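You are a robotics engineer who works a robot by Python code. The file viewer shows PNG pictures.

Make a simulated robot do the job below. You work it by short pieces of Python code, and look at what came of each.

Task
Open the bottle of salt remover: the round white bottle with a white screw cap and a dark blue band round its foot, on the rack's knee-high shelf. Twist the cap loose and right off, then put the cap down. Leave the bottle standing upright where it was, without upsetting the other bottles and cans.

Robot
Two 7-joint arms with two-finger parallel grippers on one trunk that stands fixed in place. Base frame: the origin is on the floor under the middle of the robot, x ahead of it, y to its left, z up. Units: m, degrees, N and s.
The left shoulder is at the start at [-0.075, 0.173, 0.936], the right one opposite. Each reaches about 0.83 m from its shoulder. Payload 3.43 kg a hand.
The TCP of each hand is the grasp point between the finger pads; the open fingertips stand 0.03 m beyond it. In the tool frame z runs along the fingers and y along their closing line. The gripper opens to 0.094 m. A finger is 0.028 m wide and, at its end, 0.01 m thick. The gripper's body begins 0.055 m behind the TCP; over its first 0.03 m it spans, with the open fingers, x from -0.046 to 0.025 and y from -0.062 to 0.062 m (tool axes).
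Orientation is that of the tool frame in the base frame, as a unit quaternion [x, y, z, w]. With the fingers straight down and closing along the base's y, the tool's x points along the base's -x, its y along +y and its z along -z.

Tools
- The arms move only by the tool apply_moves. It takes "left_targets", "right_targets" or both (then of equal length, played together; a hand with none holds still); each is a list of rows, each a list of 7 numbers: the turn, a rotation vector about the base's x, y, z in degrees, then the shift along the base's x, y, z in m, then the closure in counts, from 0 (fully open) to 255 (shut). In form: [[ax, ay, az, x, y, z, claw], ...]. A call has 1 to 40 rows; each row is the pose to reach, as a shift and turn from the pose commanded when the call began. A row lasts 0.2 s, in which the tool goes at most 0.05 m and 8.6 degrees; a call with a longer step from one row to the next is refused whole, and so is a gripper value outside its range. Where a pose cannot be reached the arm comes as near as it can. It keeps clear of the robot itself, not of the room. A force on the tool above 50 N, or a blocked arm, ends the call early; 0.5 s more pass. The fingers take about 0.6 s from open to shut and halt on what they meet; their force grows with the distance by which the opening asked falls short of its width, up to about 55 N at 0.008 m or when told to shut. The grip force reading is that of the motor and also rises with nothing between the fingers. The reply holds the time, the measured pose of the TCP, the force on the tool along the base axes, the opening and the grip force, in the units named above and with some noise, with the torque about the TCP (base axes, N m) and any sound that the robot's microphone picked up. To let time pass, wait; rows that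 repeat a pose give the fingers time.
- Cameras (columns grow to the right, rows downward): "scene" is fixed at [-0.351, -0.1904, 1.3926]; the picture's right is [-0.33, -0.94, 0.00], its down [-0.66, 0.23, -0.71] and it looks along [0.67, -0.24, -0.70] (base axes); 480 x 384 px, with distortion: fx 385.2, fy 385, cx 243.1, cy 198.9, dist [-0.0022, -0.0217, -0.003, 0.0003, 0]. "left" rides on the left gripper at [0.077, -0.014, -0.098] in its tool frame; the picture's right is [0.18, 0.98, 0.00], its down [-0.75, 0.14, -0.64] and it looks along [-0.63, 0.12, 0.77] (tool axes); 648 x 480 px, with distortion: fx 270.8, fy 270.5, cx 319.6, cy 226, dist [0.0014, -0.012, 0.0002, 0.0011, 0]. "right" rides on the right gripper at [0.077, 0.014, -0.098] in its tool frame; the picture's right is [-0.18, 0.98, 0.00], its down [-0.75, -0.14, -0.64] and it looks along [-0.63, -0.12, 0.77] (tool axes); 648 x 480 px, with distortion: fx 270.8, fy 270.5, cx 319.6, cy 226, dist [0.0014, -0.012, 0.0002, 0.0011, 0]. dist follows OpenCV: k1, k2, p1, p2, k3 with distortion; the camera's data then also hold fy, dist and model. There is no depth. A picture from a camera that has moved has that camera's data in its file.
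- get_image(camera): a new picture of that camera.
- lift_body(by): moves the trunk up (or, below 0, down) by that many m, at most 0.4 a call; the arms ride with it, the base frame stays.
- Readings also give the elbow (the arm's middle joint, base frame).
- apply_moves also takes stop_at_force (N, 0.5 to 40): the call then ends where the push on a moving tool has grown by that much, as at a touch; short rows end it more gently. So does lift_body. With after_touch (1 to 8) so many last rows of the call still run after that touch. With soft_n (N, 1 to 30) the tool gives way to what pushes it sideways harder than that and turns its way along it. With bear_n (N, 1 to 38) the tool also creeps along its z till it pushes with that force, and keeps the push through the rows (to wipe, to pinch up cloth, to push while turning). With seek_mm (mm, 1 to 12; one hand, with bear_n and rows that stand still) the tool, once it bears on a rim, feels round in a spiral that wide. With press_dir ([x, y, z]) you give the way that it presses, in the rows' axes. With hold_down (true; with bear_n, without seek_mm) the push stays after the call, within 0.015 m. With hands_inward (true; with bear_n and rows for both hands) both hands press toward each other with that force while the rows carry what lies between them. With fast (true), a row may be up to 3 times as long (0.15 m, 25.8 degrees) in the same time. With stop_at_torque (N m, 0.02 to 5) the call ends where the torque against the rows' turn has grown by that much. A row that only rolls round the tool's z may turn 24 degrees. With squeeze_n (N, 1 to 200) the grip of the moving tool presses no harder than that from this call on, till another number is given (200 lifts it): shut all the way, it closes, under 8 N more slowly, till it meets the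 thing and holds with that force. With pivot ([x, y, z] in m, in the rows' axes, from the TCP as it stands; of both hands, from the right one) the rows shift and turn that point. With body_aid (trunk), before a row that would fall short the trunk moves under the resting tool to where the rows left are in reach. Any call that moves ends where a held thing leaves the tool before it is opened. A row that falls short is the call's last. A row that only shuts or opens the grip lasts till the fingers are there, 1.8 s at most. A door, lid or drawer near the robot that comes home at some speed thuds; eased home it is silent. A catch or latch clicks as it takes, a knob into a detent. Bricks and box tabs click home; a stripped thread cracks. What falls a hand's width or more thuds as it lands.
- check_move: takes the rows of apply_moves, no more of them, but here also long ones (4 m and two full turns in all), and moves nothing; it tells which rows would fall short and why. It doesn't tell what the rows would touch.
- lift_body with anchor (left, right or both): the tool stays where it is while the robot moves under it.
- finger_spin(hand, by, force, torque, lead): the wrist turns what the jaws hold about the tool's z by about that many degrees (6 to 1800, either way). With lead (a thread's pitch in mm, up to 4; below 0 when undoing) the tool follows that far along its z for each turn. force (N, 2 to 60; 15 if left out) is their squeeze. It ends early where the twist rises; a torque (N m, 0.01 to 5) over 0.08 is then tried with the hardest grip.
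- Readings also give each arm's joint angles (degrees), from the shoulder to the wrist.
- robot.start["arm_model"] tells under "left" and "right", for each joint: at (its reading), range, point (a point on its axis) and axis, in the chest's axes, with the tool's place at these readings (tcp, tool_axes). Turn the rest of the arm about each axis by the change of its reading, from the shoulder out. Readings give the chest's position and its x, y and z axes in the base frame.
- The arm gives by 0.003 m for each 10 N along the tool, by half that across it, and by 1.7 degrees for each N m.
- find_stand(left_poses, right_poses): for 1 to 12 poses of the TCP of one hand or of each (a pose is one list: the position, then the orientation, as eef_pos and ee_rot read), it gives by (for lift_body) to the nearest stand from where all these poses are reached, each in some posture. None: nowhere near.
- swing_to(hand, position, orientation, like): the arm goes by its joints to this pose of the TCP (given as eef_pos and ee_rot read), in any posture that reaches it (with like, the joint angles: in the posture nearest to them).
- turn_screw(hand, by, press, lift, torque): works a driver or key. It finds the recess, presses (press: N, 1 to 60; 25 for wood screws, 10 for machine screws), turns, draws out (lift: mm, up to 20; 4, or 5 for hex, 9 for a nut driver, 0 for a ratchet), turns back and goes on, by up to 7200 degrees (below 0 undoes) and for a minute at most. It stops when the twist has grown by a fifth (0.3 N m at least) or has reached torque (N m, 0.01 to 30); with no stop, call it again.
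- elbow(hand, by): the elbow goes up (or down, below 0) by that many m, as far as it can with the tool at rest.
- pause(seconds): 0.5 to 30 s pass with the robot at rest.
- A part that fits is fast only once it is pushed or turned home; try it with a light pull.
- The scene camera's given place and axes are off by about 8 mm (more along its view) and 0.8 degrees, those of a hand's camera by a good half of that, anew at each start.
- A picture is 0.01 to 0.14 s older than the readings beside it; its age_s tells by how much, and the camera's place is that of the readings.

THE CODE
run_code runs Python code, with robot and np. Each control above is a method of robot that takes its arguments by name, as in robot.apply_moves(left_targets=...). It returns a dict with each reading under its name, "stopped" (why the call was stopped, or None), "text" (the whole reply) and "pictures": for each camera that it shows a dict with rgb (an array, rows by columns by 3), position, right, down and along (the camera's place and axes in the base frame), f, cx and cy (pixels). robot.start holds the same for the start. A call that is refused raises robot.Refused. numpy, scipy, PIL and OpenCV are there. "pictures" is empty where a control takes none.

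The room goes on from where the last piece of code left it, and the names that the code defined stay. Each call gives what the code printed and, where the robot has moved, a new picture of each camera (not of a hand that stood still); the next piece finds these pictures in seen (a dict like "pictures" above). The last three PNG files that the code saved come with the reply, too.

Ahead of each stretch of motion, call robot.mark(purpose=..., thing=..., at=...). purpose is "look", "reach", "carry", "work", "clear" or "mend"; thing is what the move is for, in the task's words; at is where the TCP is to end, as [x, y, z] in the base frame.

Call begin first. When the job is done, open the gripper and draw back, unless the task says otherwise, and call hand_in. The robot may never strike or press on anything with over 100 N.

Request:
begin()

```text
The code runs in /workdir/runs/start0.
time_s: 0.0
left_eef_pos: [0.3607, -0.0354, 0.9399]
left_ee_rot: [0.0, 1.0, 0.0, 0.0]
left_contact_force: [0.6, -0.1, 0.3]
left_torque: [-0.01, 0.0, 0.0]
left_opening: 0.0942
left_grasp_force: 0.1
left_joint angles: [-36.4, 31.1, 0.6, 77.9, -23.2, 75.9, 41.8]
left_elbow: [0.1313, 0.1511, 1.1854]
right_eef_pos: [0.0426, -0.5259, 0.8909]
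right_ee_rot: [0.0, 1.0, 0.0, 0.0]
right_contact_force: [0.3, -0.9, 0.1]
right_torque: [-0.02, 0.03, 0.02]
right_opening: 0.0939
right_grasp_force: 0.0
right_joint angles: [65.2, -8.7, -6.1, 112.4, 3.2, 54.2, -74.6]
right_elbow: [-0.0299, -0.273, 1.2407]
trunk travel left (down, up): [-0.214, 0.121]
chest position: [-0.1039, 0.0007, 0.9409]
chest axes: [[0.984, 0.0, -0.1784], [0.0, 1.0, 0.0], [0.1784, 0.0, 0.984]]
at 0 s; pictures: scene, right, left
```

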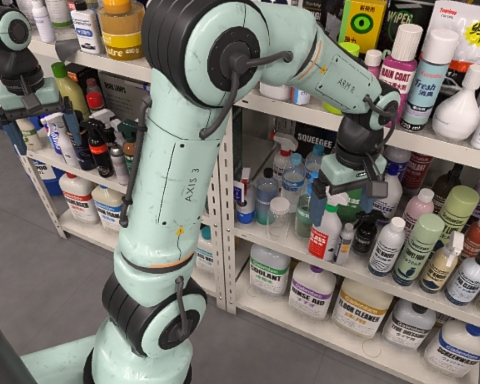

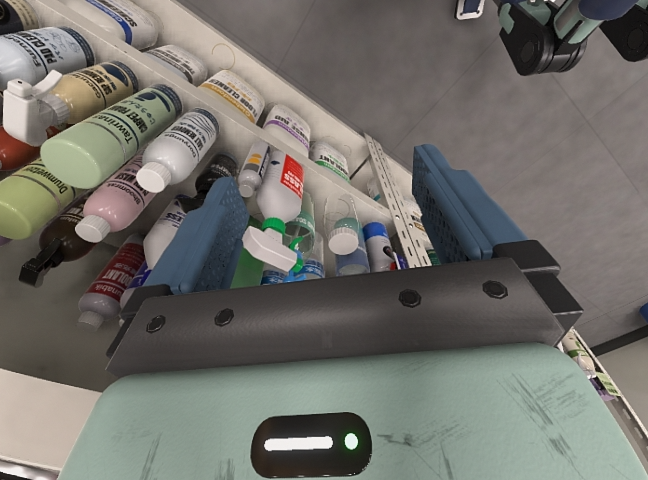

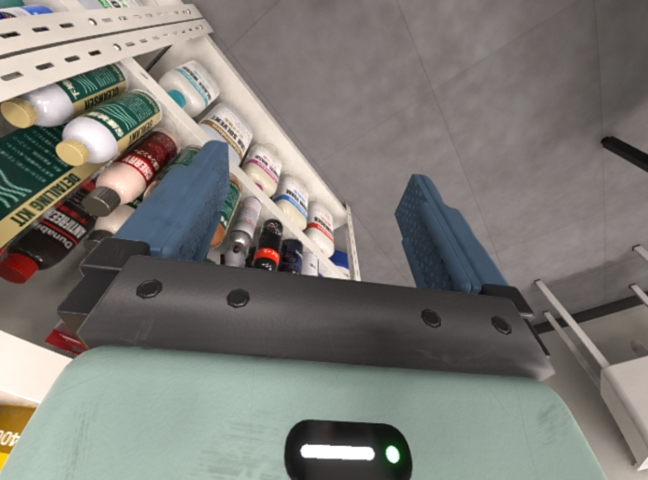

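```python
from PIL import Image
import cv2, json
S=robot.start
print(S.keys())
for k,v in S.items():
    if k not in('pictures','text'): print(k,v)
for c,p in S['pictures'].items():
    print(c,{k:v for k,v in p.items() if k!='rgb'})
def save(p,name,box=None,s=3):
    im=Image.fromarray(p['rgb'])
    if box: im=im.crop(box)
    im=im.resize((int(im.width*s),int(im.height*s)),Image.LANCZOS); im.save(name)
P0=S['pictures']
save(P0['scene'],'scene.png',None,3)
save(P0['right'],'right.png',(0,0,400,340),3.5)
save(P0['scene'],'scene2.png',(300,150,480,340),6)
```

```text
dict_keys(['stopped', 'text', 'time_s', 'left_eef_pos', 'left_ee_rot', 'left_contact_force', 'left_torque', 'left_opening', 'left_grasp_force', 'left_joint angles', 'left_elbow', 'right_eef_pos', 'right_ee_rot', 'right_contact_force', 'right_torque', 'right_opening', 'right_grasp_force', 'right_joint angles', 'right_elbow', 'trunk travel left (down, up)', 'chest position', 'chest axes', 'pictures', 'arm_model'])
stopped None
time_s 0.0
left_eef_pos [0.3607, -0.0354, 0.9399]
left_ee_rot [0.0, 1.0, 0.0, 0.0]
left_contact_force [0.6, -0.1, 0.3]
left_torque [-0.01, 0.0, 0.0]
left_opening 0.0942
left_grasp_force 0.1
left_joint angles [-36.4, 31.1, 0.6, 77.9, -23.2, 75.9, 41.8]
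left_elbow [0.1313, 0.1511, 1.1854]
right_eef_pos [0.0426, -0.5259, 0.8909]
right_ee_rot [0.0, 1.0, 0.0, 0.0]
right_contact_force [0.3, -0.9, 0.1]
right_torque [-0.02, 0.03, 0.02]
right_opening 0.0939
right_grasp_force 0.0
right_joint angles [65.2, -8.7, -6.1, 112.4, 3.2, 54.2, -74.6]
right_elbow [-0.0299, -0.273, 1.2407]
trunk travel left (down, up) [-0.214, 0.121]
chest position [-0.1039, 0.0007, 0.9409]
chest axes [[0.984, 0.0, -0.1784], [0.0, 1.0, 0.0], [0.1784, 0.0, 0.984]]
arm_model {'left': {'at': [-36.36, 31.05, 0.61, 77.91, -23.2, 75.93, 41.76], 'range': [[-129.0, 129.0], [-84.0, 118.0], [-147.0, 147.0], [2.0, 147.0], [-164.0, 164.0], [-115.0, 115.0], [-172.0, 172.0]], 'point': [[0.03, 0.1192, -0.1485], [0.03, 0.1734, 0.0], [0.0702, 0.1741, 0.088], [0.1882, 0.152, 0.2824], [0.2694, 0.0957, 0.3057], [0.4223, -0.0351, 0.2834], [0.4348, -0.0351, 0.2146]], 'axis': [[0.0, 0.3429, 0.9394], [0.5929, 0.7564, -0.2761], [-0.4154, -0.0065, -0.9096], [0.6002, 0.7495, -0.2794], [-0.7554, 0.646, 0.1101], [0.6553, 0.746, 0.1189], [-0.1785, 0.0, 0.9839]], 'slides': [False, False, False, False, False, False, False], 'tcp': [0.4589, -0.035, 0.0817], 'tool_axes': [[-0.9839, -0.0001, -0.1785], [-0.0001, 1.0, 0.0], [0.1785, 0.0, -0.9839]]}, 'right': {'at': [65.22, -8.74, -6.1, 112.38, 3.22, 54.19, -74.63], 'range': [[-129.0, 129.0], [-84.0, 118.0], [-147.0, 147.0], [2.0, 147.0], [-164.0, 164.0], [-115.0, 115.0], [-172.0, 172.0]], 'point': [[0.03, -0.1192, -0.1485], [0.03, -0.1734, 0.0], [0.0238, -0.1937, 0.0944], [0.0207, -0.274, 0.3082], [0.0529, -0.3679, 0.2866], [0.1169, -0.5262, 0.1779], [0.1293, -0.5262, 0.109]], 'axis': [[0.0, 0.3429, -0.9394], [0.9079, 0.3938, 0.1437], [-0.0637, -0.2094, 0.9758], [0.9468, 0.2964, 0.1254], [0.3159, -0.7819, -0.5374], [0.9488, 0.2651, 0.172], [0.1783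, 0.0001, -0.984]], 'slides': [False, False, False, False, False, False, False], 'tcp': [0.1534, -0.5262, -0.0238], 'tool_axes': [[-0.984, 0.0, -0.1783], [0.0, 1.0, 0.0001], [0.1783, 0.0001, -0.984]]}}
scene {'position': array([-0.351 , -0.1904,  1.3926]), 'right': array([-0.331 , -0.9436,  0.    ]), 'down': array([-0.6641,  0.2329, -0.7104]), 'along': array([ 0.6704, -0.2351, -0.7038]), 'f': 385.2, 'cx': 243.1, 'cy': 198.9, 'fy': 385.0, 'dist': array([-0.0022, -0.0217, -0.003 ,  0.0003,  0.    ]), 'model': 'radial', 'age_s': 0.074}
right {'position': array([-0.0334, -0.5118,  0.9886]), 'right': array([1.859e-01, 9.826e-01, 1.000e-04]), 'down': array([ 0.7539, -0.1427,  0.6413]), 'along': array([ 0.6302, -0.1191, -0.7673]), 'f': 270.8, 'cx': 319.6, 'cy': 226.0, 'fy': 270.5, 'dist': array([ 0.0014, -0.012 ,  0.0002,  0.0011,  0.    ]), 'model': 'radial', 'age_s': 0.077}
left {'position': array([ 0.2857, -0.0482,  1.0379]), 'right': array([-1.833e-01,  9.831e-01,  4.000e-04]), 'down': array([0.7536, 0.1402, 0.6422]), 'along': array([ 0.6313,  0.1181, -0.7665]), 'f': 270.8, 'cx': 319.6, 'cy': 226.0, 'fy': 270.5, 'dist': array([ 0.0014, -0.012 ,  0.0002,  0.0011,  0.    ]), 'model': 'radial', 'age_s': 0.091}
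at 0 s; pictures: scene.png, right.png, scene2.png
```

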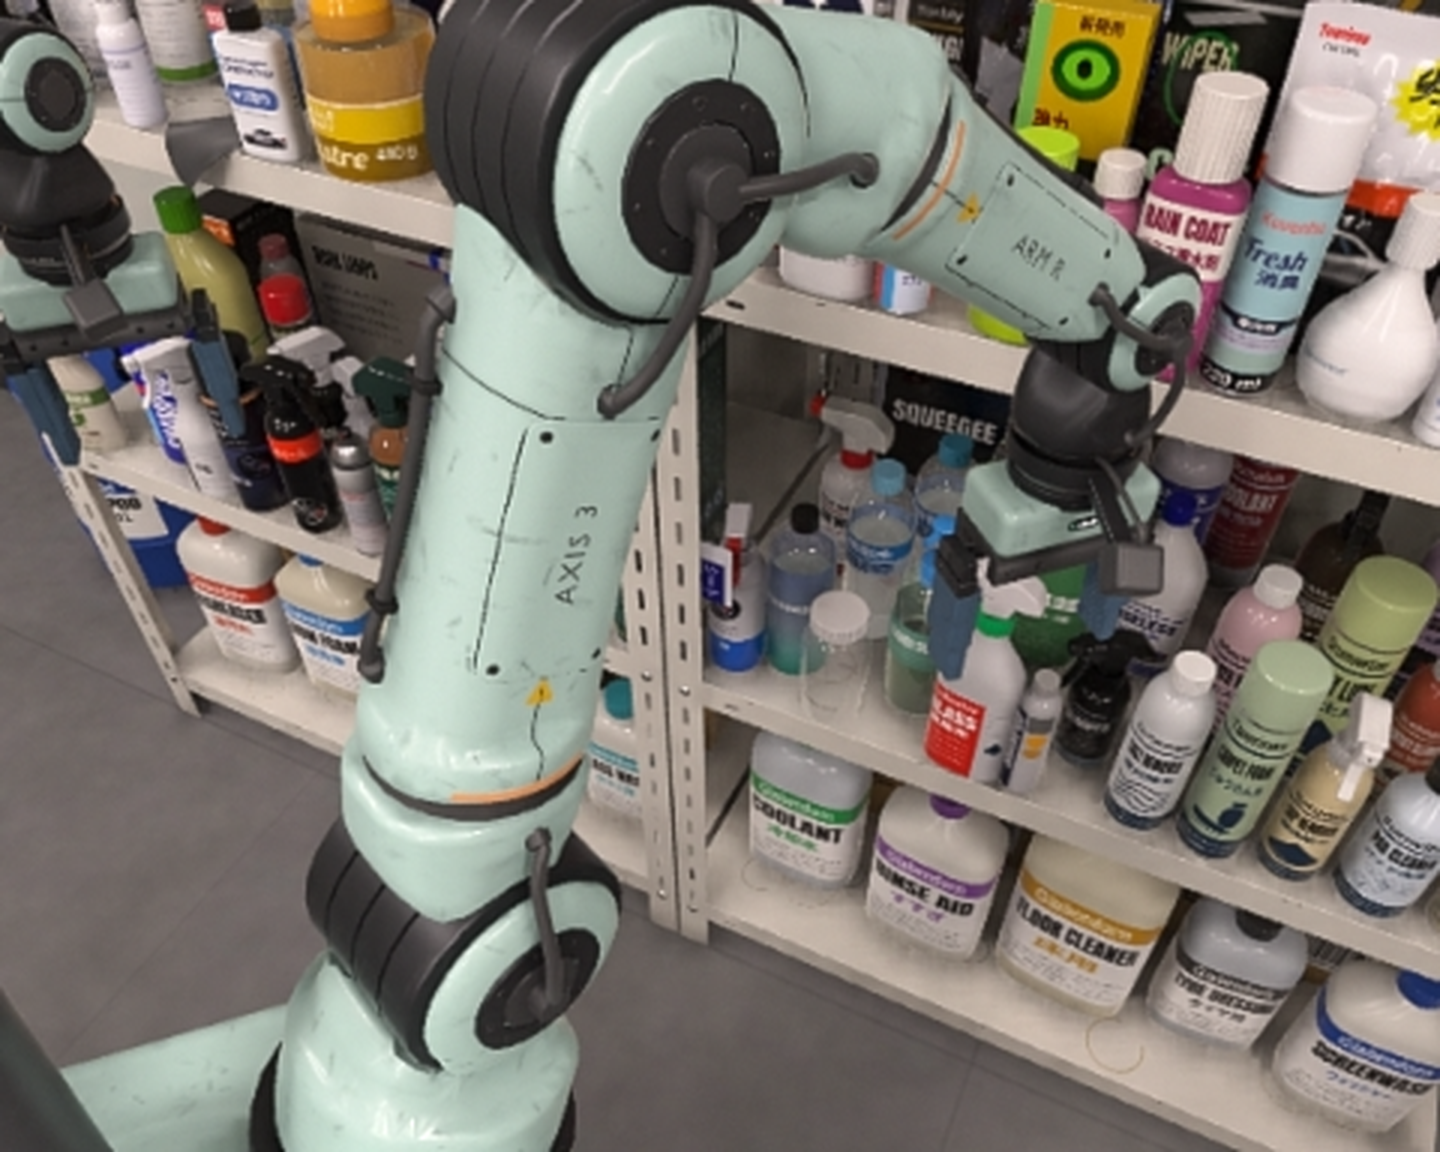

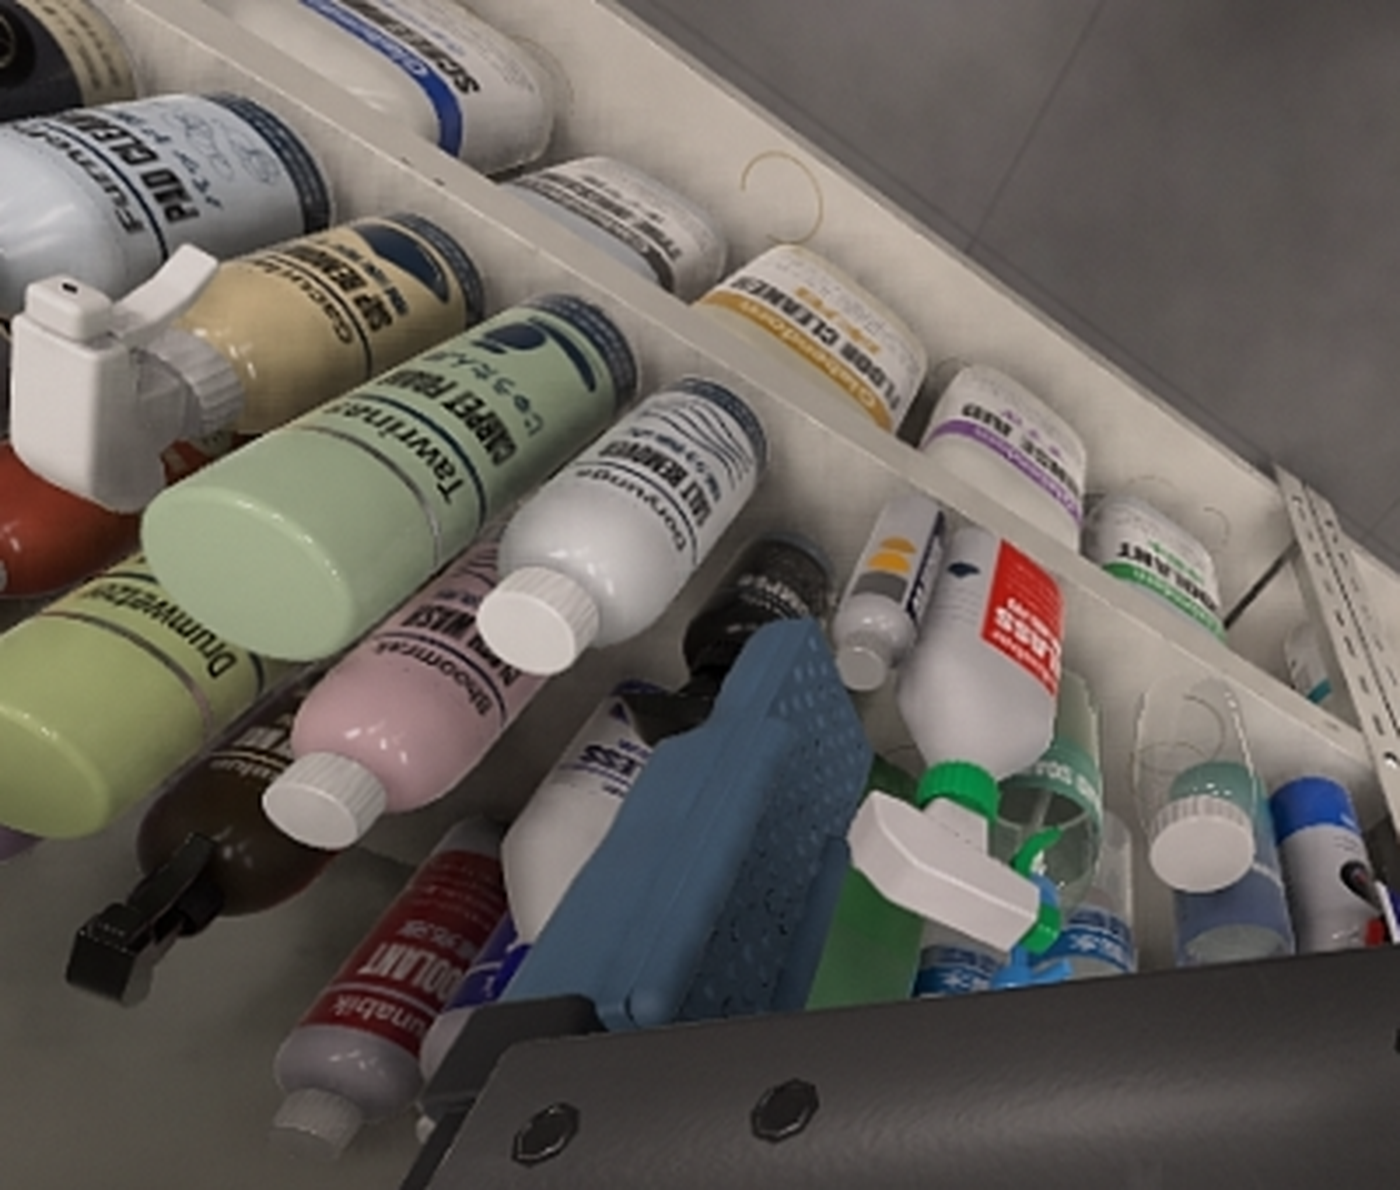

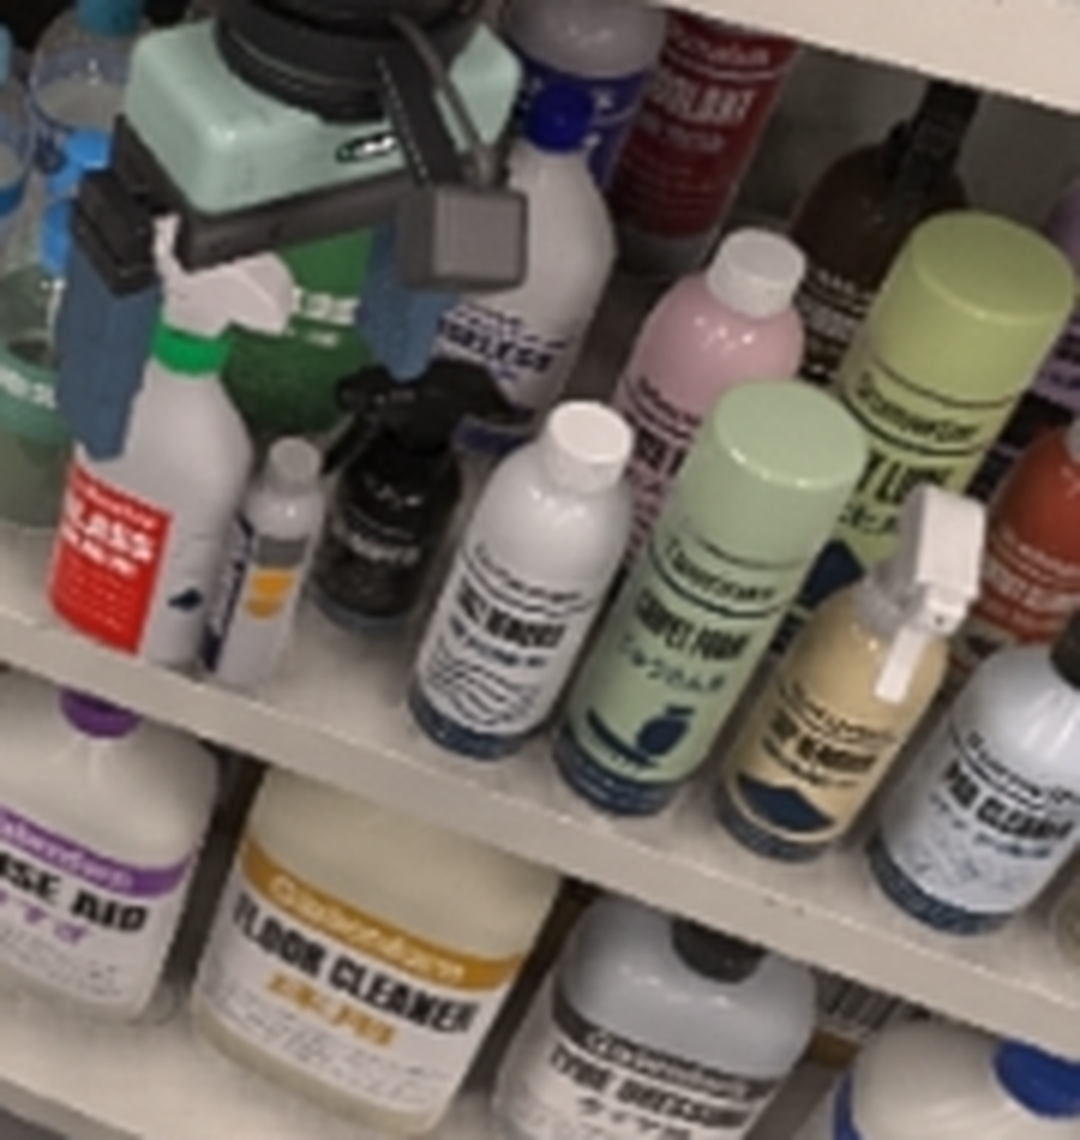

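```python
np.set_printoptions(precision=4,suppress=True)
from scipy.spatial.transform import Rotation as Rot
def K(p): return np.array([[p['f'],0,p['cx']],[0,p.get('fy',p['f']),p['cy']],[0,0,1]])
def Rc(p): return np.stack([p['right'],p['down'],p['along']],1)
def ray(p,uv):
    n=cv2.undistortPoints(np.array([[uv]],float),K(p),np.array(p['dist']))[0,0]
    d=Rc(p)@np.array([n[0],n[1],1]); return np.array(p['position']),d/np.linalg.norm(d)
def proj(p,X):
    X=np.atleast_2d(np.array(X,float)); Y=(X-p['position'])@Rc(p)
    return cv2.projectPoints(Y,np.zeros(3),np.zeros(3),K(p),np.array(p['dist']))[0][:,0]
def tri(*obs):
    A=np.zeros((3,3));b=np.zeros(3);rs=[ray(p,uv) for p,uv in obs]
    for o,d in rs:
        M=np.eye(3)-np.outer(d,d);A+=M;b+=M@o
    X=np.linalg.solve(A,b)
    return X,[round(float(np.linalg.norm(np.cross(X-o,d))),4) for o,d in rs]
def onz(p,uv,z):
    o,d=ray(p,uv); return o+d*(z-o[2])/d[2]
sc=P0['scene'];rc=P0['right'];lc=P0['left']
s2=lambda x,y:(300+x/6-.5,150+y/6-.5)
s1=lambda x,y:(x/3-.5,y/3-.5)
r1=lambda x,y:(x/3.5-.5,y/3.5-.5)
for n,a,b in [('cap',s2(590,432),r1(523,632)),('green',s2(789,428),r1(238,584)),('pink',s2(763,257),r1(308,814)),('small',s2(297,456),r1(860,668)),('clear',s1(839,610),r1(1201,853)),('ring',s1(1116,1045),r1(781,197)),('green2',s2(992,265),r1(10,772)),('glassgreen',s2(190,348),r1(957,790))]:
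    print(n,*tri((sc,a),(rc,b)))
```

```text
cap [ 0.0591 -0.6847  0.7779] [0.0006, 0.0006]
green [ 0.0345 -0.7498  0.7783] [0.0029, 0.0029]
pink [ 0.1228 -0.8177  0.7568] [0.0058, 0.0058]
small [ 0.1378 -0.6368  0.6943] [0.0061, 0.0061]
clear [ 0.3255 -0.5354  0.6223] [0.0066, 0.0066]
ring [ 0.0325 -0.7851  0.1364] [0.0053, 0.0053]
green2 [ 0.0836 -0.892   0.7645] [0.0055, 0.0055]
glassgreen [ 0.2091 -0.6257  0.6866] [0.0067, 0.0067]
at 0 s; pictures: none, as the robot has not moved
```

```python
print('foot',onz(sc,s1(708,943),0),onz(sc,s1(682,936),0),onz(sc,s1(652,921),0),onz(sc,s1(197,716),0))
for n,p,a,b in [('knee top edge sc',sc,s1(705,684),s1(1400,945)),('bottom top edge sc',sc,s1(712,905),s1(1290,1140)),('upper top edge',sc,s1(720,278),s1(1440,450)),
  ('knee top edge rc',rc,r1(165,0),r1(1340,750)),('bottom rc',rc,r1(590,0),r1(1270,475))]:
    for z in (0.1,0.5,0.55,0.6,0.9,1.0):
        A=onz(p,a,z);B=onz(p,b,z);d=B-A;d/=np.linalg.norm(d);nn=np.array([d[1],-d[0]]);
        if nn[0]<0: nn=-nn
        print(n,z,A,B,np.degrees(np.arctan2(nn[1],nn[0])),nn@A[:2])
save(P0['scene'],'a.png',(180,60,340,330),5)
save(P0['right'],'b.png',None,2.2)
save(P0['left'],'c.png',None,2.2)
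```

```text
foot [ 0.3754 -0.4133  0.    ] [ 0.3964 -0.384   0.    ] [ 0.4308 -0.3528  0.    ] [1.0029 0.2145 0.    ]
knee top edge sc 0.1 [ 0.7226 -0.5265  0.1   ] [ 0.037  -1.1946  0.1   ] -45.74135176999315 0.8813540042932886
knee top edge sc 0.5 [ 0.3904 -0.4225  0.5   ] [-0.0831 -0.8838  0.5   ] -45.74135176999314 0.5750094064643785
knee top edge sc 0.55 [ 0.3488 -0.4095  0.55  ] [-0.0981 -0.845   0.55  ] -45.741351769993145 0.5367163317357647
knee top edge sc 0.6 [ 0.3073 -0.3965  0.6   ] [-0.1131 -0.8062  0.6   ] -45.741351769993145 0.49842325700715095
knee top edge sc 0.9 [ 0.0581 -0.3185  0.9   ] [-0.2032 -0.5731  0.9   ] -45.74135176999315 0.2686648086354684
knee top edge sc 1.0 [-0.0249 -0.2925  1.    ] [-0.2332 -0.4954  1.    ] -45.74135176999315 0.19207865917824093
bottom top edge sc 0.1 [ 0.3712 -0.4186  0.1   ] [-0.1102 -0.9168  0.1   ] -44.017032655719106 0.5578144195721589
bottom top edge sc 0.5 [ 0.1477 -0.348   0.5   ] [-0.1847 -0.692   0.5   ] -44.017032655719106 0.34802746876805823
bottom top edge sc 0.55 [ 0.1198 -0.3392  0.55  ] [-0.194  -0.6639  0.55  ] -44.01703265571909 0.32180409991754555
bottom top edge sc 0.6 [ 0.0918 -0.3303  0.6   ] [-0.2033 -0.6358  0.6   ] -44.017032655719106 0.29558073106703314
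bottom top edge sc 0.9 [-0.0758 -0.2774  0.9   ] [-0.2592 -0.4672  0.9   ] -44.01703265571909 0.1382405179639575
bottom top edge sc 1.0 [-0.1317 -0.2597  1.    ] [-0.2779 -0.411   1.    ] -44.0170326557191 0.08579378026293234
upper top edge 0.1 [ 1.8332 -0.9311  0.1   ] [ 0.8112 -1.9729  0.1   ] -44.451516232337205 1.9606910394313186
upper top edge 0.5 [ 1.1573 -0.7019  0.5   ] [ 0.4516 -1.4213  0.5   ] -44.451516232337205 1.317673283093663
upper top edge 0.55 [ 1.0728 -0.6732  0.55  ] [ 0.4066 -1.3523  0.55  ] -44.45151623233721 1.2372960635514558
upper top edge 0.6 [ 0.9883 -0.6446  0.6   ] [ 0.3617 -1.2834  0.6   ] -44.45151623233722 1.156918844009249
upper top edge 0.9 [ 0.4814 -0.4727  0.9   ] [ 0.0919 -0.8697  0.9   ] -44.451516232337205 0.6746555267560069
upper top edge 1.0 [ 0.3124 -0.4154  1.    ] [ 0.002  -0.7318  1.    ] -44.45151623233721 0.5139010876715931
knee top edge rc 0.1 [-0.1841 -1.2012  0.1   ] [ 0.68   -0.3836  0.1   ] -46.583855455446 0.7459785121307646
knee top edge rc 0.5 [-0.1163 -0.8909  0.5   ] [ 0.3589 -0.4413  0.5   ] -46.583855455446006 0.5671928911619388
knee top edge rc 0.55 [-0.1078 -0.8521  0.55  ] [ 0.3187 -0.4485  0.55  ] -46.583855455446 0.5448446885408356
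knee top edge rc 0.6 [-0.0993 -0.8133  0.6   ] [ 0.2786 -0.4557  0.6   ] -46.583855455446 0.5224964859197325
knee top edge rc 0.9 [-0.0484 -0.5805  0.9   ] [ 0.0377 -0.499   0.9   ] -46.58385545544599 0.38840727019311305
knee top edge rc 1.0 [-0.0315 -0.503   1.    ] [-0.0426 -0.5134  1.    ] -46.583855455446034 0.3437108649509069
bottom rc 0.1 [-0.1115 -0.8887  0.1   ] [ 0.3343 -0.436   0.1   ] -44.56310439237897 0.5441299346524029
bottom rc 0.5 [-0.0763 -0.719   0.5   ] [ 0.1688 -0.4701  0.5   ] -44.56310439237897 0.45013960901016964
bottom rc 0.55 [-0.072  -0.6978  0.55  ] [ 0.1481 -0.4744  0.55  ] -44.56310439237898 0.4383908183048906
bottom rc 0.6 [-0.0676 -0.6766  0.6   ] [ 0.1274 -0.4787  0.6   ] -44.56310439237895 0.4266420275996113
bottom rc 0.9 [-0.0412 -0.5494  0.9   ] [ 0.0033 -0.5042  0.9   ] -44.56310439237896 0.3561492833679364
bottom rc 1.0 [-0.0324 -0.507   1.    ] [-0.0381 -0.5128  1.    ] -44.56310439237924 0.33265170195738
at 0 s; pictures: a.png, b.png, c.png
```

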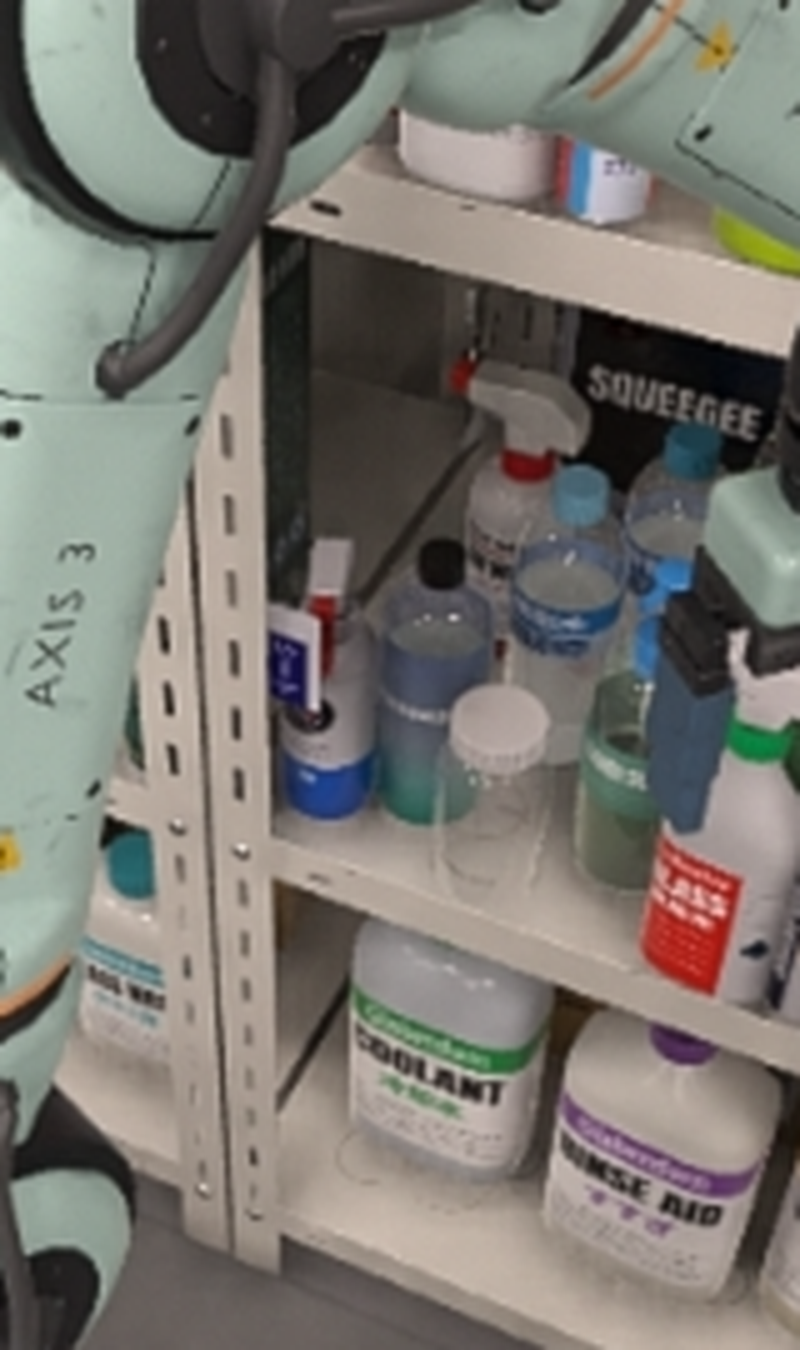

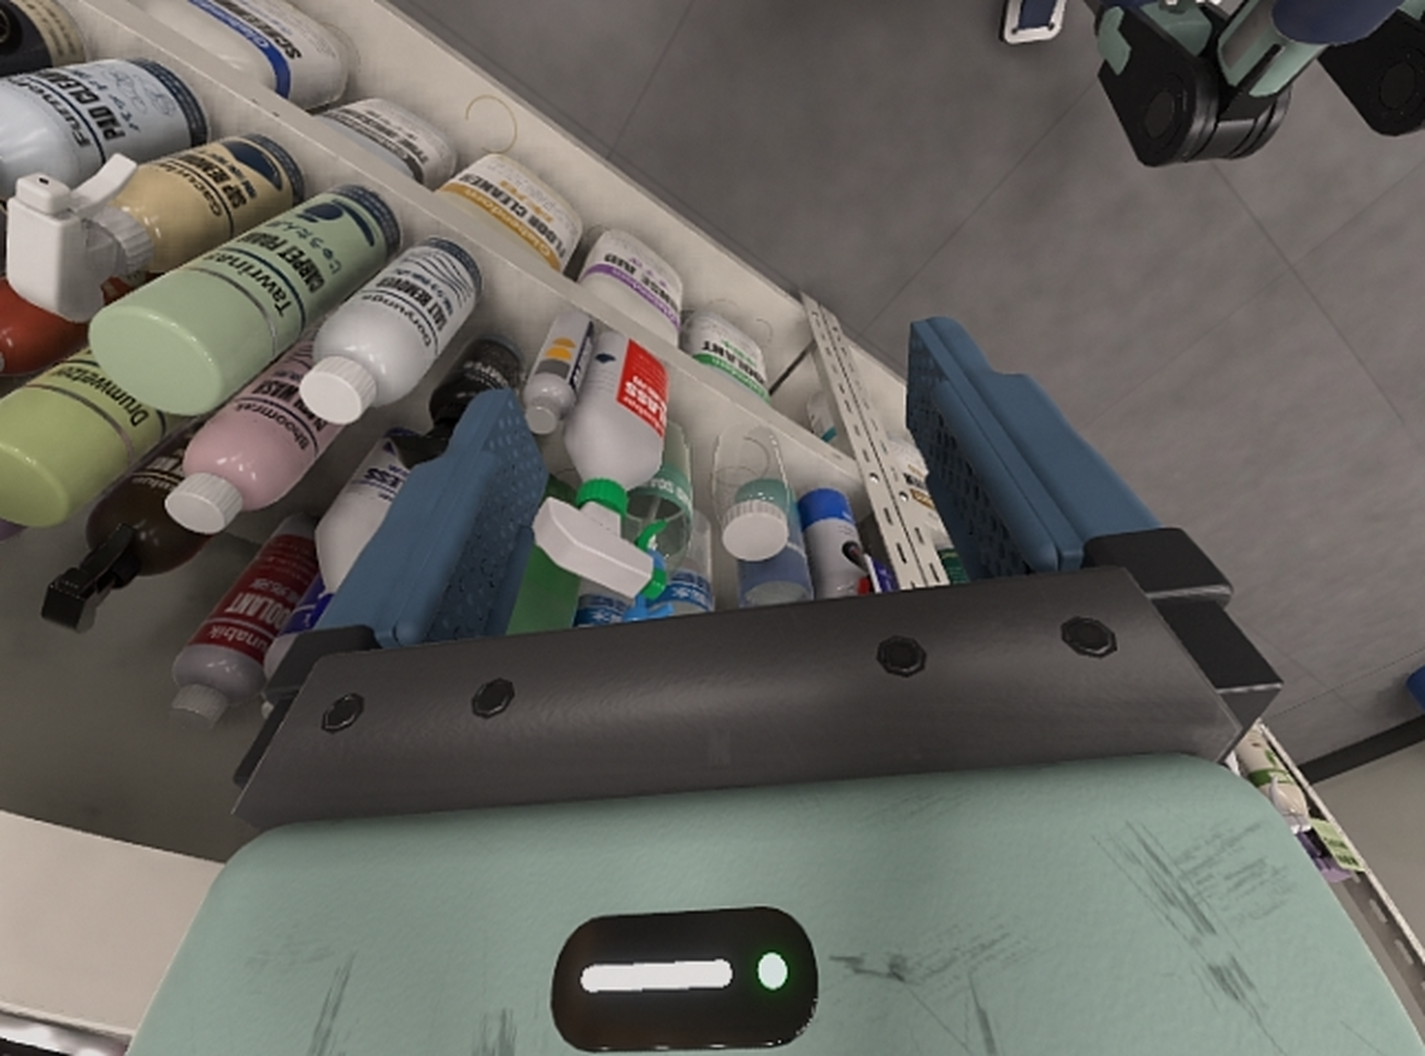

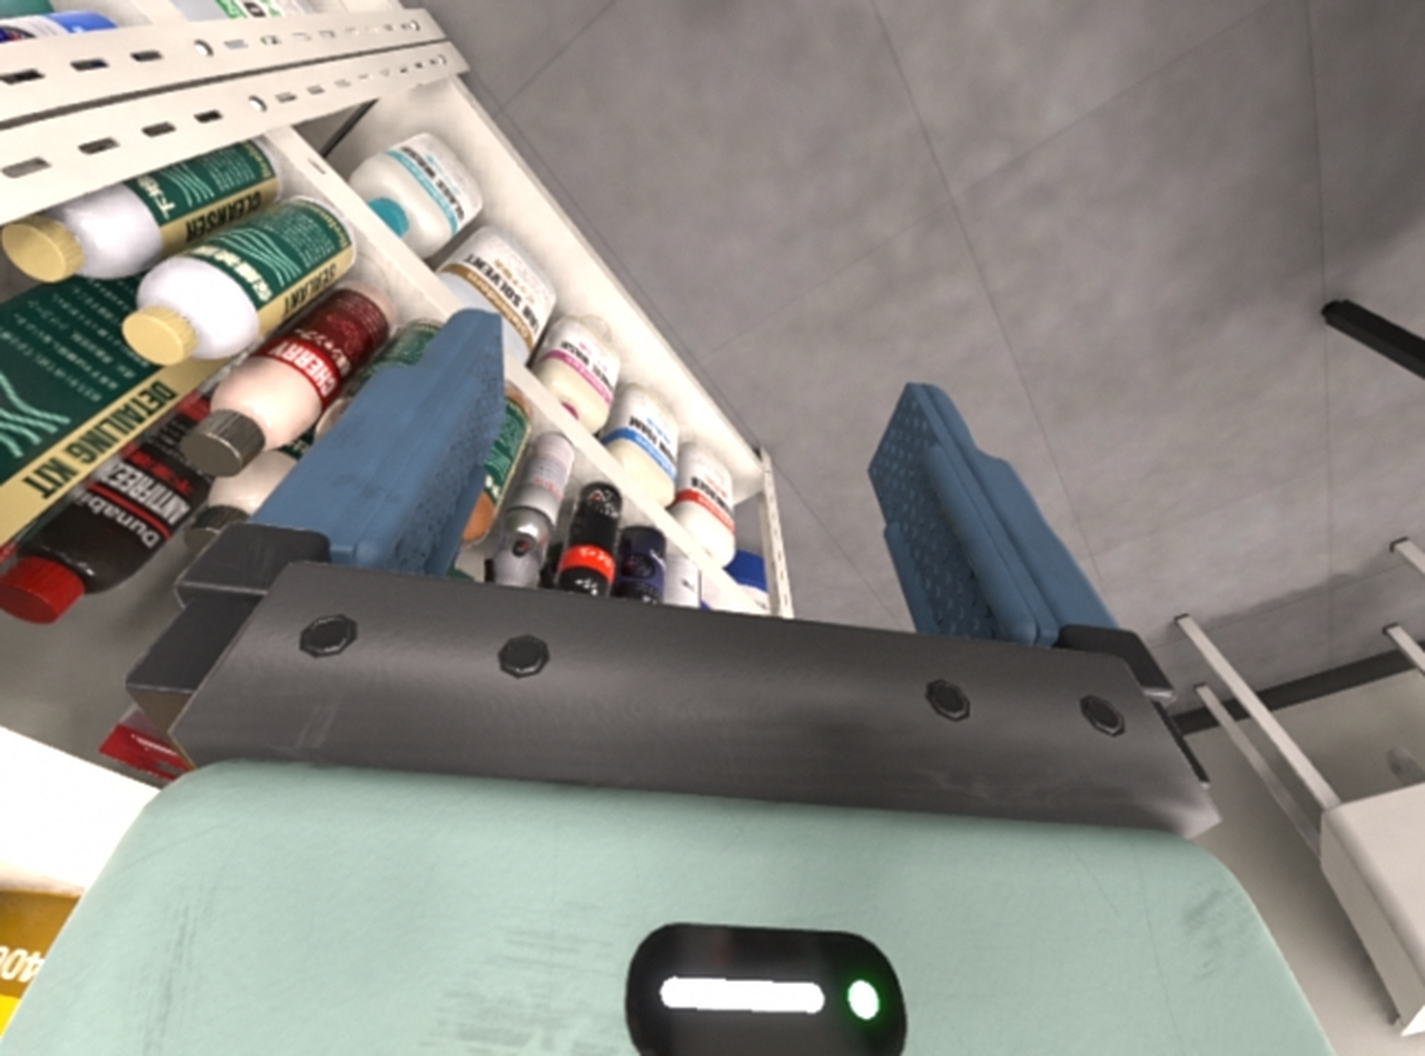

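```python
sa=lambda x,y:(180+x/5-.5,60+y/5-.5)
b2=lambda x,y:(x/2.2-.5,y/2.2-.5)
ang=np.radians(-45.0)
N=np.array([np.cos(ang),np.sin(ang),0]);T=np.array([-np.sin(ang),np.cos(ang),0]);Z=np.array([0,0,1.])
RK=np.stack([N,T,Z],1)
tor=lambda X:np.array(X)@RK
frm=lambda X:RK@np.array(X)
for a,b,c in [((240,850),(878,480),(204,47)),((177,825),(903,478),(258,103))]:
    X,e=tri((sc,sa(*a)),(rc,b2(*b)),(lc,b2(*c)));print(X,tor(X),e)
    X,e=tri((rc,b2(*b)),(lc,b2(*c)));print(X,tor(X),e)
print(tor(onz(lc,b2(468,72),0)),tor(onz(lc,b2(762,447),0)),tor(onz(rc,b2(803,292),0)))
for z in (0.5,0.525,0.55):
    print(z,'left knee edge',tor(onz(lc,b2(268,133),z)),tor(onz(lc,b2(735,605),z)))
    print(' r',tor(onz(rc,r1(165,0),z)),tor(onz(rc,r1(1340,750),z)))
    print(' foot front',tor(onz(sc,s2(462,758),z)),tor(onz(rc,r1(742,392),z)))
    print(' green front',tor(onz(sc,s2(605,815),z)),tor(onz(rc,r1(607,308),z)))
for z in (0.68,0.7,0.72,0.74,0.76,0.78):
    print(z,'cap',tor(onz(sc,s2(590,432),z)),tor(onz(rc,r1(523,632),z)),'green',tor(onz(sc,s2(789,428),z)),tor(onz(rc,r1(238,584),z)))
print(tor([-0.075,0.173,0.936]),tor([-0.075,-0.173,0.936]),tor(S['left_eef_pos']),tor(S['right_eef_pos']))
```

```text
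[ 0.3757 -0.4013  0.5064] [ 0.5494 -0.0181  0.5064] [0.0078, 0.0057, 0.0042]
[ 0.374  -0.4046  0.5012] [ 0.5506 -0.0217  0.5012] [0.002, 0.002]
[ 0.4048 -0.3728  0.4954] [0.5499 0.0226 0.4954] [0.0167, 0.0168, 0.0023]
[ 0.4018 -0.3778  0.4825] [0.5512 0.017  0.4825] [0.007, 0.007]
[0.5568 0.04   0.    ] [0.5462 0.8376 0.    ] [ 0.5548 -0.0374  0.    ]
0.5 left knee edge [0.5615 0.0379 0.5   ] [0.5648 0.7232 0.5   ]
 r [ 0.5477 -0.7122  0.5   ] [ 0.5658 -0.0583  0.5   ]
 foot front [ 0.5859 -0.4525  0.5   ] [ 0.5669 -0.4573  0.5   ]
 green front [ 0.583  -0.5169  0.5   ] [ 0.5656 -0.524   0.5   ]
0.525 left knee edge [0.5464 0.0439 0.525 ] [0.5495 0.6974 0.525 ]
 r [ 0.537  -0.6955  0.525 ] [ 0.5542 -0.075   0.525 ]
 foot front [ 0.5663 -0.4506  0.525 ] [ 0.5552 -0.4536  0.525 ]
 green front [ 0.5635 -0.5132  0.525 ] [ 0.554  -0.5169  0.525 ]
0.55 left knee edge [0.5313 0.05   0.55  ] [0.5343 0.6716 0.55  ]
 r [ 0.5263 -0.6787  0.55  ] [ 0.5425 -0.0918  0.55  ]
 foot front [ 0.5468 -0.4486  0.55  ] [ 0.5435 -0.45    0.55  ]
 green front [ 0.544  -0.5094  0.55  ] [ 0.5424 -0.5098  0.55  ]
0.68 cap [ 0.6286 -0.4522  0.68  ] [ 0.6122 -0.4682  0.68  ] green [ 0.6664 -0.5265  0.68  ] [ 0.6499 -0.5597  0.68  ]
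0.7 cap [ 0.6078 -0.4503  0.7   ] [ 0.5945 -0.4629  0.7   ] green [ 0.6445 -0.5225  0.7   ] [ 0.6297 -0.5484  0.7   ]
0.72 cap [ 0.587  -0.4483  0.72  ] [ 0.5767 -0.4575  0.72  ] green [ 0.6226 -0.5185  0.72  ] [ 0.6095 -0.5371  0.72  ]
0.74 cap [ 0.5661 -0.4464  0.74  ] [ 0.559  -0.4522  0.74  ] green [ 0.6007 -0.5144  0.74  ] [ 0.5893 -0.5259  0.74  ]
0.76 cap [ 0.5453 -0.4444  0.76  ] [ 0.5412 -0.4468  0.76  ] green [ 0.5788 -0.5104  0.76  ] [ 0.5691 -0.5146  0.76  ]
0.78 cap [ 0.5245 -0.4425  0.78  ] [ 0.5235 -0.4414  0.78  ] green [ 0.557  -0.5064  0.78  ] [ 0.5489 -0.5033  0.78  ]
[-0.1754  0.0693  0.936 ] [ 0.0693 -0.1754  0.936 ] [0.2801 0.23   0.9399] [ 0.402  -0.3417  0.8909]
at 0 s; pictures: none, as the robot has not moved
```

```python
def Rtool(z,x):
    z=np.array(z,float);z/=np.linalg.norm(z);x=np.array(x,float);x-=z*(x@z);x/=np.linalg.norm(x)
    return Rot.from_matrix(np.stack([x,np.cross(z,x),z],1))
def pose(p,R): return [float(v) for v in list(p)+list(R.as_quat())]
for t in (-0.4,-0.21,-0.08,0.08,0.2,0.3,0.45):
  for z in (0.555,1.01):
    out=[]
    for tilt in (0,15,30):
        a=np.radians(tilt)
        R=Rtool(-Z*np.cos(a)+N*np.sin(a),-N)
        r=robot.find_stand(left_poses=[pose(frm([0.58,t,z]),R)])
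        out.append(r.get('by'))
    print(t,z,out)
print(r)
```

```text
-0.4 0.555 [None, None, None]
-0.4 1.01 [None, None, None]
-0.21 0.555 [None, None, None]
-0.21 1.01 [None, None, None]
-0.08 0.555 [None, None, None]
-0.08 1.01 [None, None, None]
0.08 0.555 [None, None, None]
0.08 1.01 [None, None, None]
0.2 0.555 [None, None, None]
0.2 1.01 [None, None, None]
0.3 0.555 [None, None, None]
0.3 1.01 [None, None, None]
0.45 0.555 [None, None, None]
0.45 1.01 [None, None, None]
{'stopped': None, 'text': 'by: None', 'by': None, 'pictures': {}}
at 0 s; pictures: scene
```

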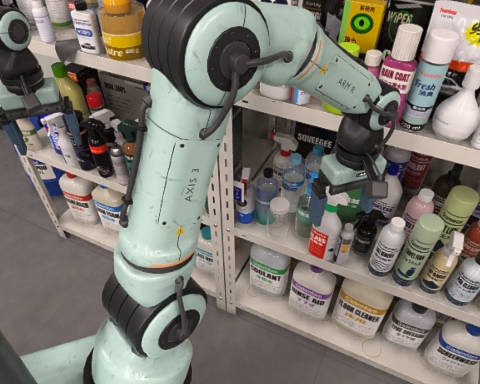

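```python
import time
t0=time.time()
def Rt(tilt,yaw=0,flip=False):
    # tilt from straight down towards heading N rotated by yaw (deg, + to the left); camera side (x) up/out unless flip
    a=np.radians(tilt);y=np.radians(yaw);h=N*np.cos(y)+T*np.sin(y)
    z=-Z*np.cos(a)+h*np.sin(a); x=Z*np.sin(a)+h*np.cos(a)
    return Rtool(z,-x if flip else x)
for hand in('left','right'):
 print(hand)
 for t in (-0.45,-0.21,-0.08,0.08,0.2):
  for z in (0.555,0.62,0.7,1.01):
    out=[]
    for tilt in (0,30,45,60,75,90):
        r=robot.find_stand(**{hand+'_poses':[pose(frm([0.58,t,z]),Rt(tilt))]})
        out.append(r.get('by'))
    print(t,z,out)
print(time.time()-t0)
```

```text
left
-0.45 0.555 [None, None, None, None, None, None]
-0.45 0.62 [None, None, None, None, None, None]
-0.45 0.7 [None, None, None, None, None, None]
-0.45 1.01 [None, None, None, None, None, None]
-0.21 0.555 [None, None, None, None, None, None]
-0.21 0.62 [None, None, None, None, None, None]
-0.21 0.7 [None, None, None, None, None, None]
-0.21 1.01 [None, None, None, None, None, None]
-0.08 0.555 [None, None, None, None, -0.2, -0.2]
-0.08 0.62 [None, None, None, -0.2, -0.2, -0.2]
-0.08 0.7 [None, None, None, None, -0.2, -0.2]
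-0.08 1.01 [None, None, None, 0.1, 0.1, 0.1]
0.08 0.555 [None, None, None, -0.2, -0.2, -0.2]
0.08 0.62 [None, None, None, -0.2, -0.2, -0.2]
0.08 0.7 [None, None, None, -0.2, -0.2, -0.2]
0.08 1.01 [None, None, None, 0.1, 0.1, 0.1]
0.2 0.555 [None, None, None, -0.2, -0.2, -0.2]
0.2 0.62 [None, None, None, -0.2, -0.2, -0.2]
0.2 0.7 [None, None, None, -0.2, -0.2, -0.2]
0.2 1.01 [None, None, None, 0.1, 0.1, 0.1]
right
-0.45 0.555 [-0.2, -0.1, -0.1, -0.1, -0.1, -0.1]
-0.45 0.62 [-0.1, -0.1, 0.0, 0.0, 0.0, -0.1]
-0.45 0.7 [0.0, 0.0, 0.0, 0.0, 0.0, 0.0]
-0.45 1.01 [None, 0.1, 0.1, 0.0, 0.0, 0.0]
-0.21 0.555 [-0.2, 0.0, 0.0, 0.0, 0.0, 0.0]
-0.21 0.62 [-0.1, 0.0, 0.0, 0.0, 0.0, 0.0]
-0.21 0.7 [0.1, 0.0, 0.0, 0.0, 0.0, 0.0]
-0.21 1.01 [0.1, 0.0, 0.0, 0.0, 0.0, 0.0]
-0.08 0.555 [-0.2, 0.0, 0.0, 0.0, 0.0, 0.0]
-0.08 0.62 [-0.1, 0.0, 0.0, 0.0, 0.0, 0.0]
-0.08 0.7 [0.1, 0.0, 0.0, 0.0, 0.0, 0.0]
-0.08 1.01 [0.1, 0.0, 0.0, 0.0, 0.0, 0.0]
0.08 0.555 [-0.2, -0.1, -0.1, 0.0, -0.1, -0.1]
0.08 0.62 [-0.2, 0.0, 0.0, 0.0, 0.0, -0.1]
0.08 0.7 [0.1, 0.0, 0.0, 0.0, 0.0, 0.0]
0.08 1.01 [0.1, 0.1, 0.0, 0.0, 0.0, 0.0]
0.2 0.555 [None, -0.2, -0.2, -0.2, -0.2, -0.2]
0.2 0.62 [None, -0.2, -0.2, -0.2, -0.2, -0.2]
0.2 0.7 [None, 0.1, 0.1, -0.2, -0.1, -0.1]
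0.2 1.01 [None, 0.1, 0.1, 0.1, 0.0, 0.1]
33.07268738746643
at 0 s; pictures: scene
```

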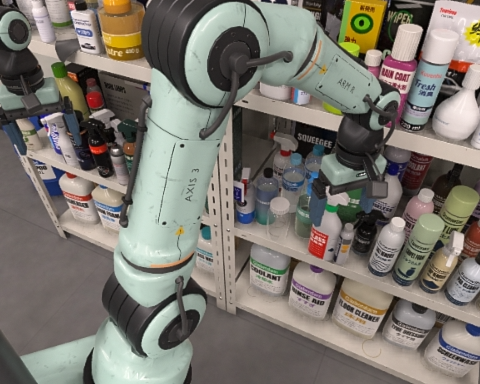

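```python
def rect(p,z,name,tr=(0.35,-0.65),nr=(0.80,0.50),s=1500):
    ts=np.arange(tr[0],tr[1],-1/s);ns=np.arange(nr[0],nr[1],-1/s)
    TT,NN=np.meshgrid(ts,ns);X=np.stack([NN,TT,np.full_like(TT,z)],-1).reshape(-1,3)@RK.T
    Y=(X-p['position'])@Rc(p);ok=Y[:,2]>0.02
    x=Y[:,0]/Y[:,2];y=Y[:,1]/Y[:,2];r2=x*x+y*y;k=p['dist'];ok&=r2<2.6
    f=1+k[0]*r2+k[1]*r2**2
    xd=x*f+2*k[2]*x*y+k[3]*(r2+2*x*x);yd=y*f+k[2]*(r2+2*y*y)+2*k[3]*x*y
    u=np.where(ok,p['f']*xd+p['cx'],-10).reshape(TT.shape).astype('f4');v=np.where(ok,p['fy']*yd+p['cy'],-10).reshape(TT.shape).astype('f4')
    im=cv2.remap(np.ascontiguousarray(p['rgb']),u,v,cv2.INTER_CUBIC)
    for t in np.arange(-1,1,0.05):
        c=int((tr[0]-t)*s)
        if 0<=c<im.shape[1]:
            im[::4,c]=(255,255,0);cv2.putText(im,'%.2f'%t,(c+2,im.shape[0]-5),0,0.4,(255,0,0),1)
    for n in np.arange(0,1,0.05):
        r=int((nr[0]-n)*s)
        if 0<=r<im.shape[0]:
            im[r,::4]=(255,255,0);cv2.putText(im,'%.2f'%n,(2,r-2),0,0.4,(255,0,0),1)
    if name: Image.fromarray(im).save(name)
    return im
Image.fromarray(np.vstack([rect(p,0.52,None) for p in (sc,rc,lc)])).save('rect.png')
gR=pose(frm([0.593,-0.455,0.60]),Rt(75))
for t in (-0.21,-0.17,-0.13,-0.07,0.07,0.2,0.27):
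  for n in (0.575,0.59,0.605):
    yaw=np.degrees(np.arctan2(t-0.09,0.72))
    print(t,n,[robot.find_stand(left_poses=[pose(frm([n-0.015,t,0.54]),Rt(tl,yaw))],right_poses=[gR])['by'] for tl in (40,50,60,70)])
```

```text
-0.21 0.575 [None, None, None, None]
-0.21 0.59 [None, None, None, None]
-0.21 0.605 [None, None, None, None]
-0.17 0.575 [None, None, None, -0.2]
-0.17 0.59 [None, None, None, None]
-0.17 0.605 [None, None, None, None]
-0.13 0.575 [None, None, -0.2, -0.2]
-0.13 0.59 [None, None, None, -0.2]
-0.13 0.605 [None, None, None, None]
-0.07 0.575 [None, -0.2, -0.2, -0.2]
-0.07 0.59 [None, None, -0.2, -0.2]
-0.07 0.605 [None, None, None, -0.2]
0.07 0.575 [None, -0.2, -0.2, -0.2]
0.07 0.59 [None, -0.2, -0.2, -0.2]
0.07 0.605 [None, None, -0.2, -0.2]
0.2 0.575 [None, -0.2, -0.2, -0.2]
0.2 0.59 [None, None, -0.2, -0.2]
0.2 0.605 [None, None, None, -0.2]
0.27 0.575 [None, None, -0.2, -0.2]
0.27 0.59 [None, None, None, -0.2]
0.27 0.605 [None, None, None, None]
at 0 s; pictures: scene, rect.png
```

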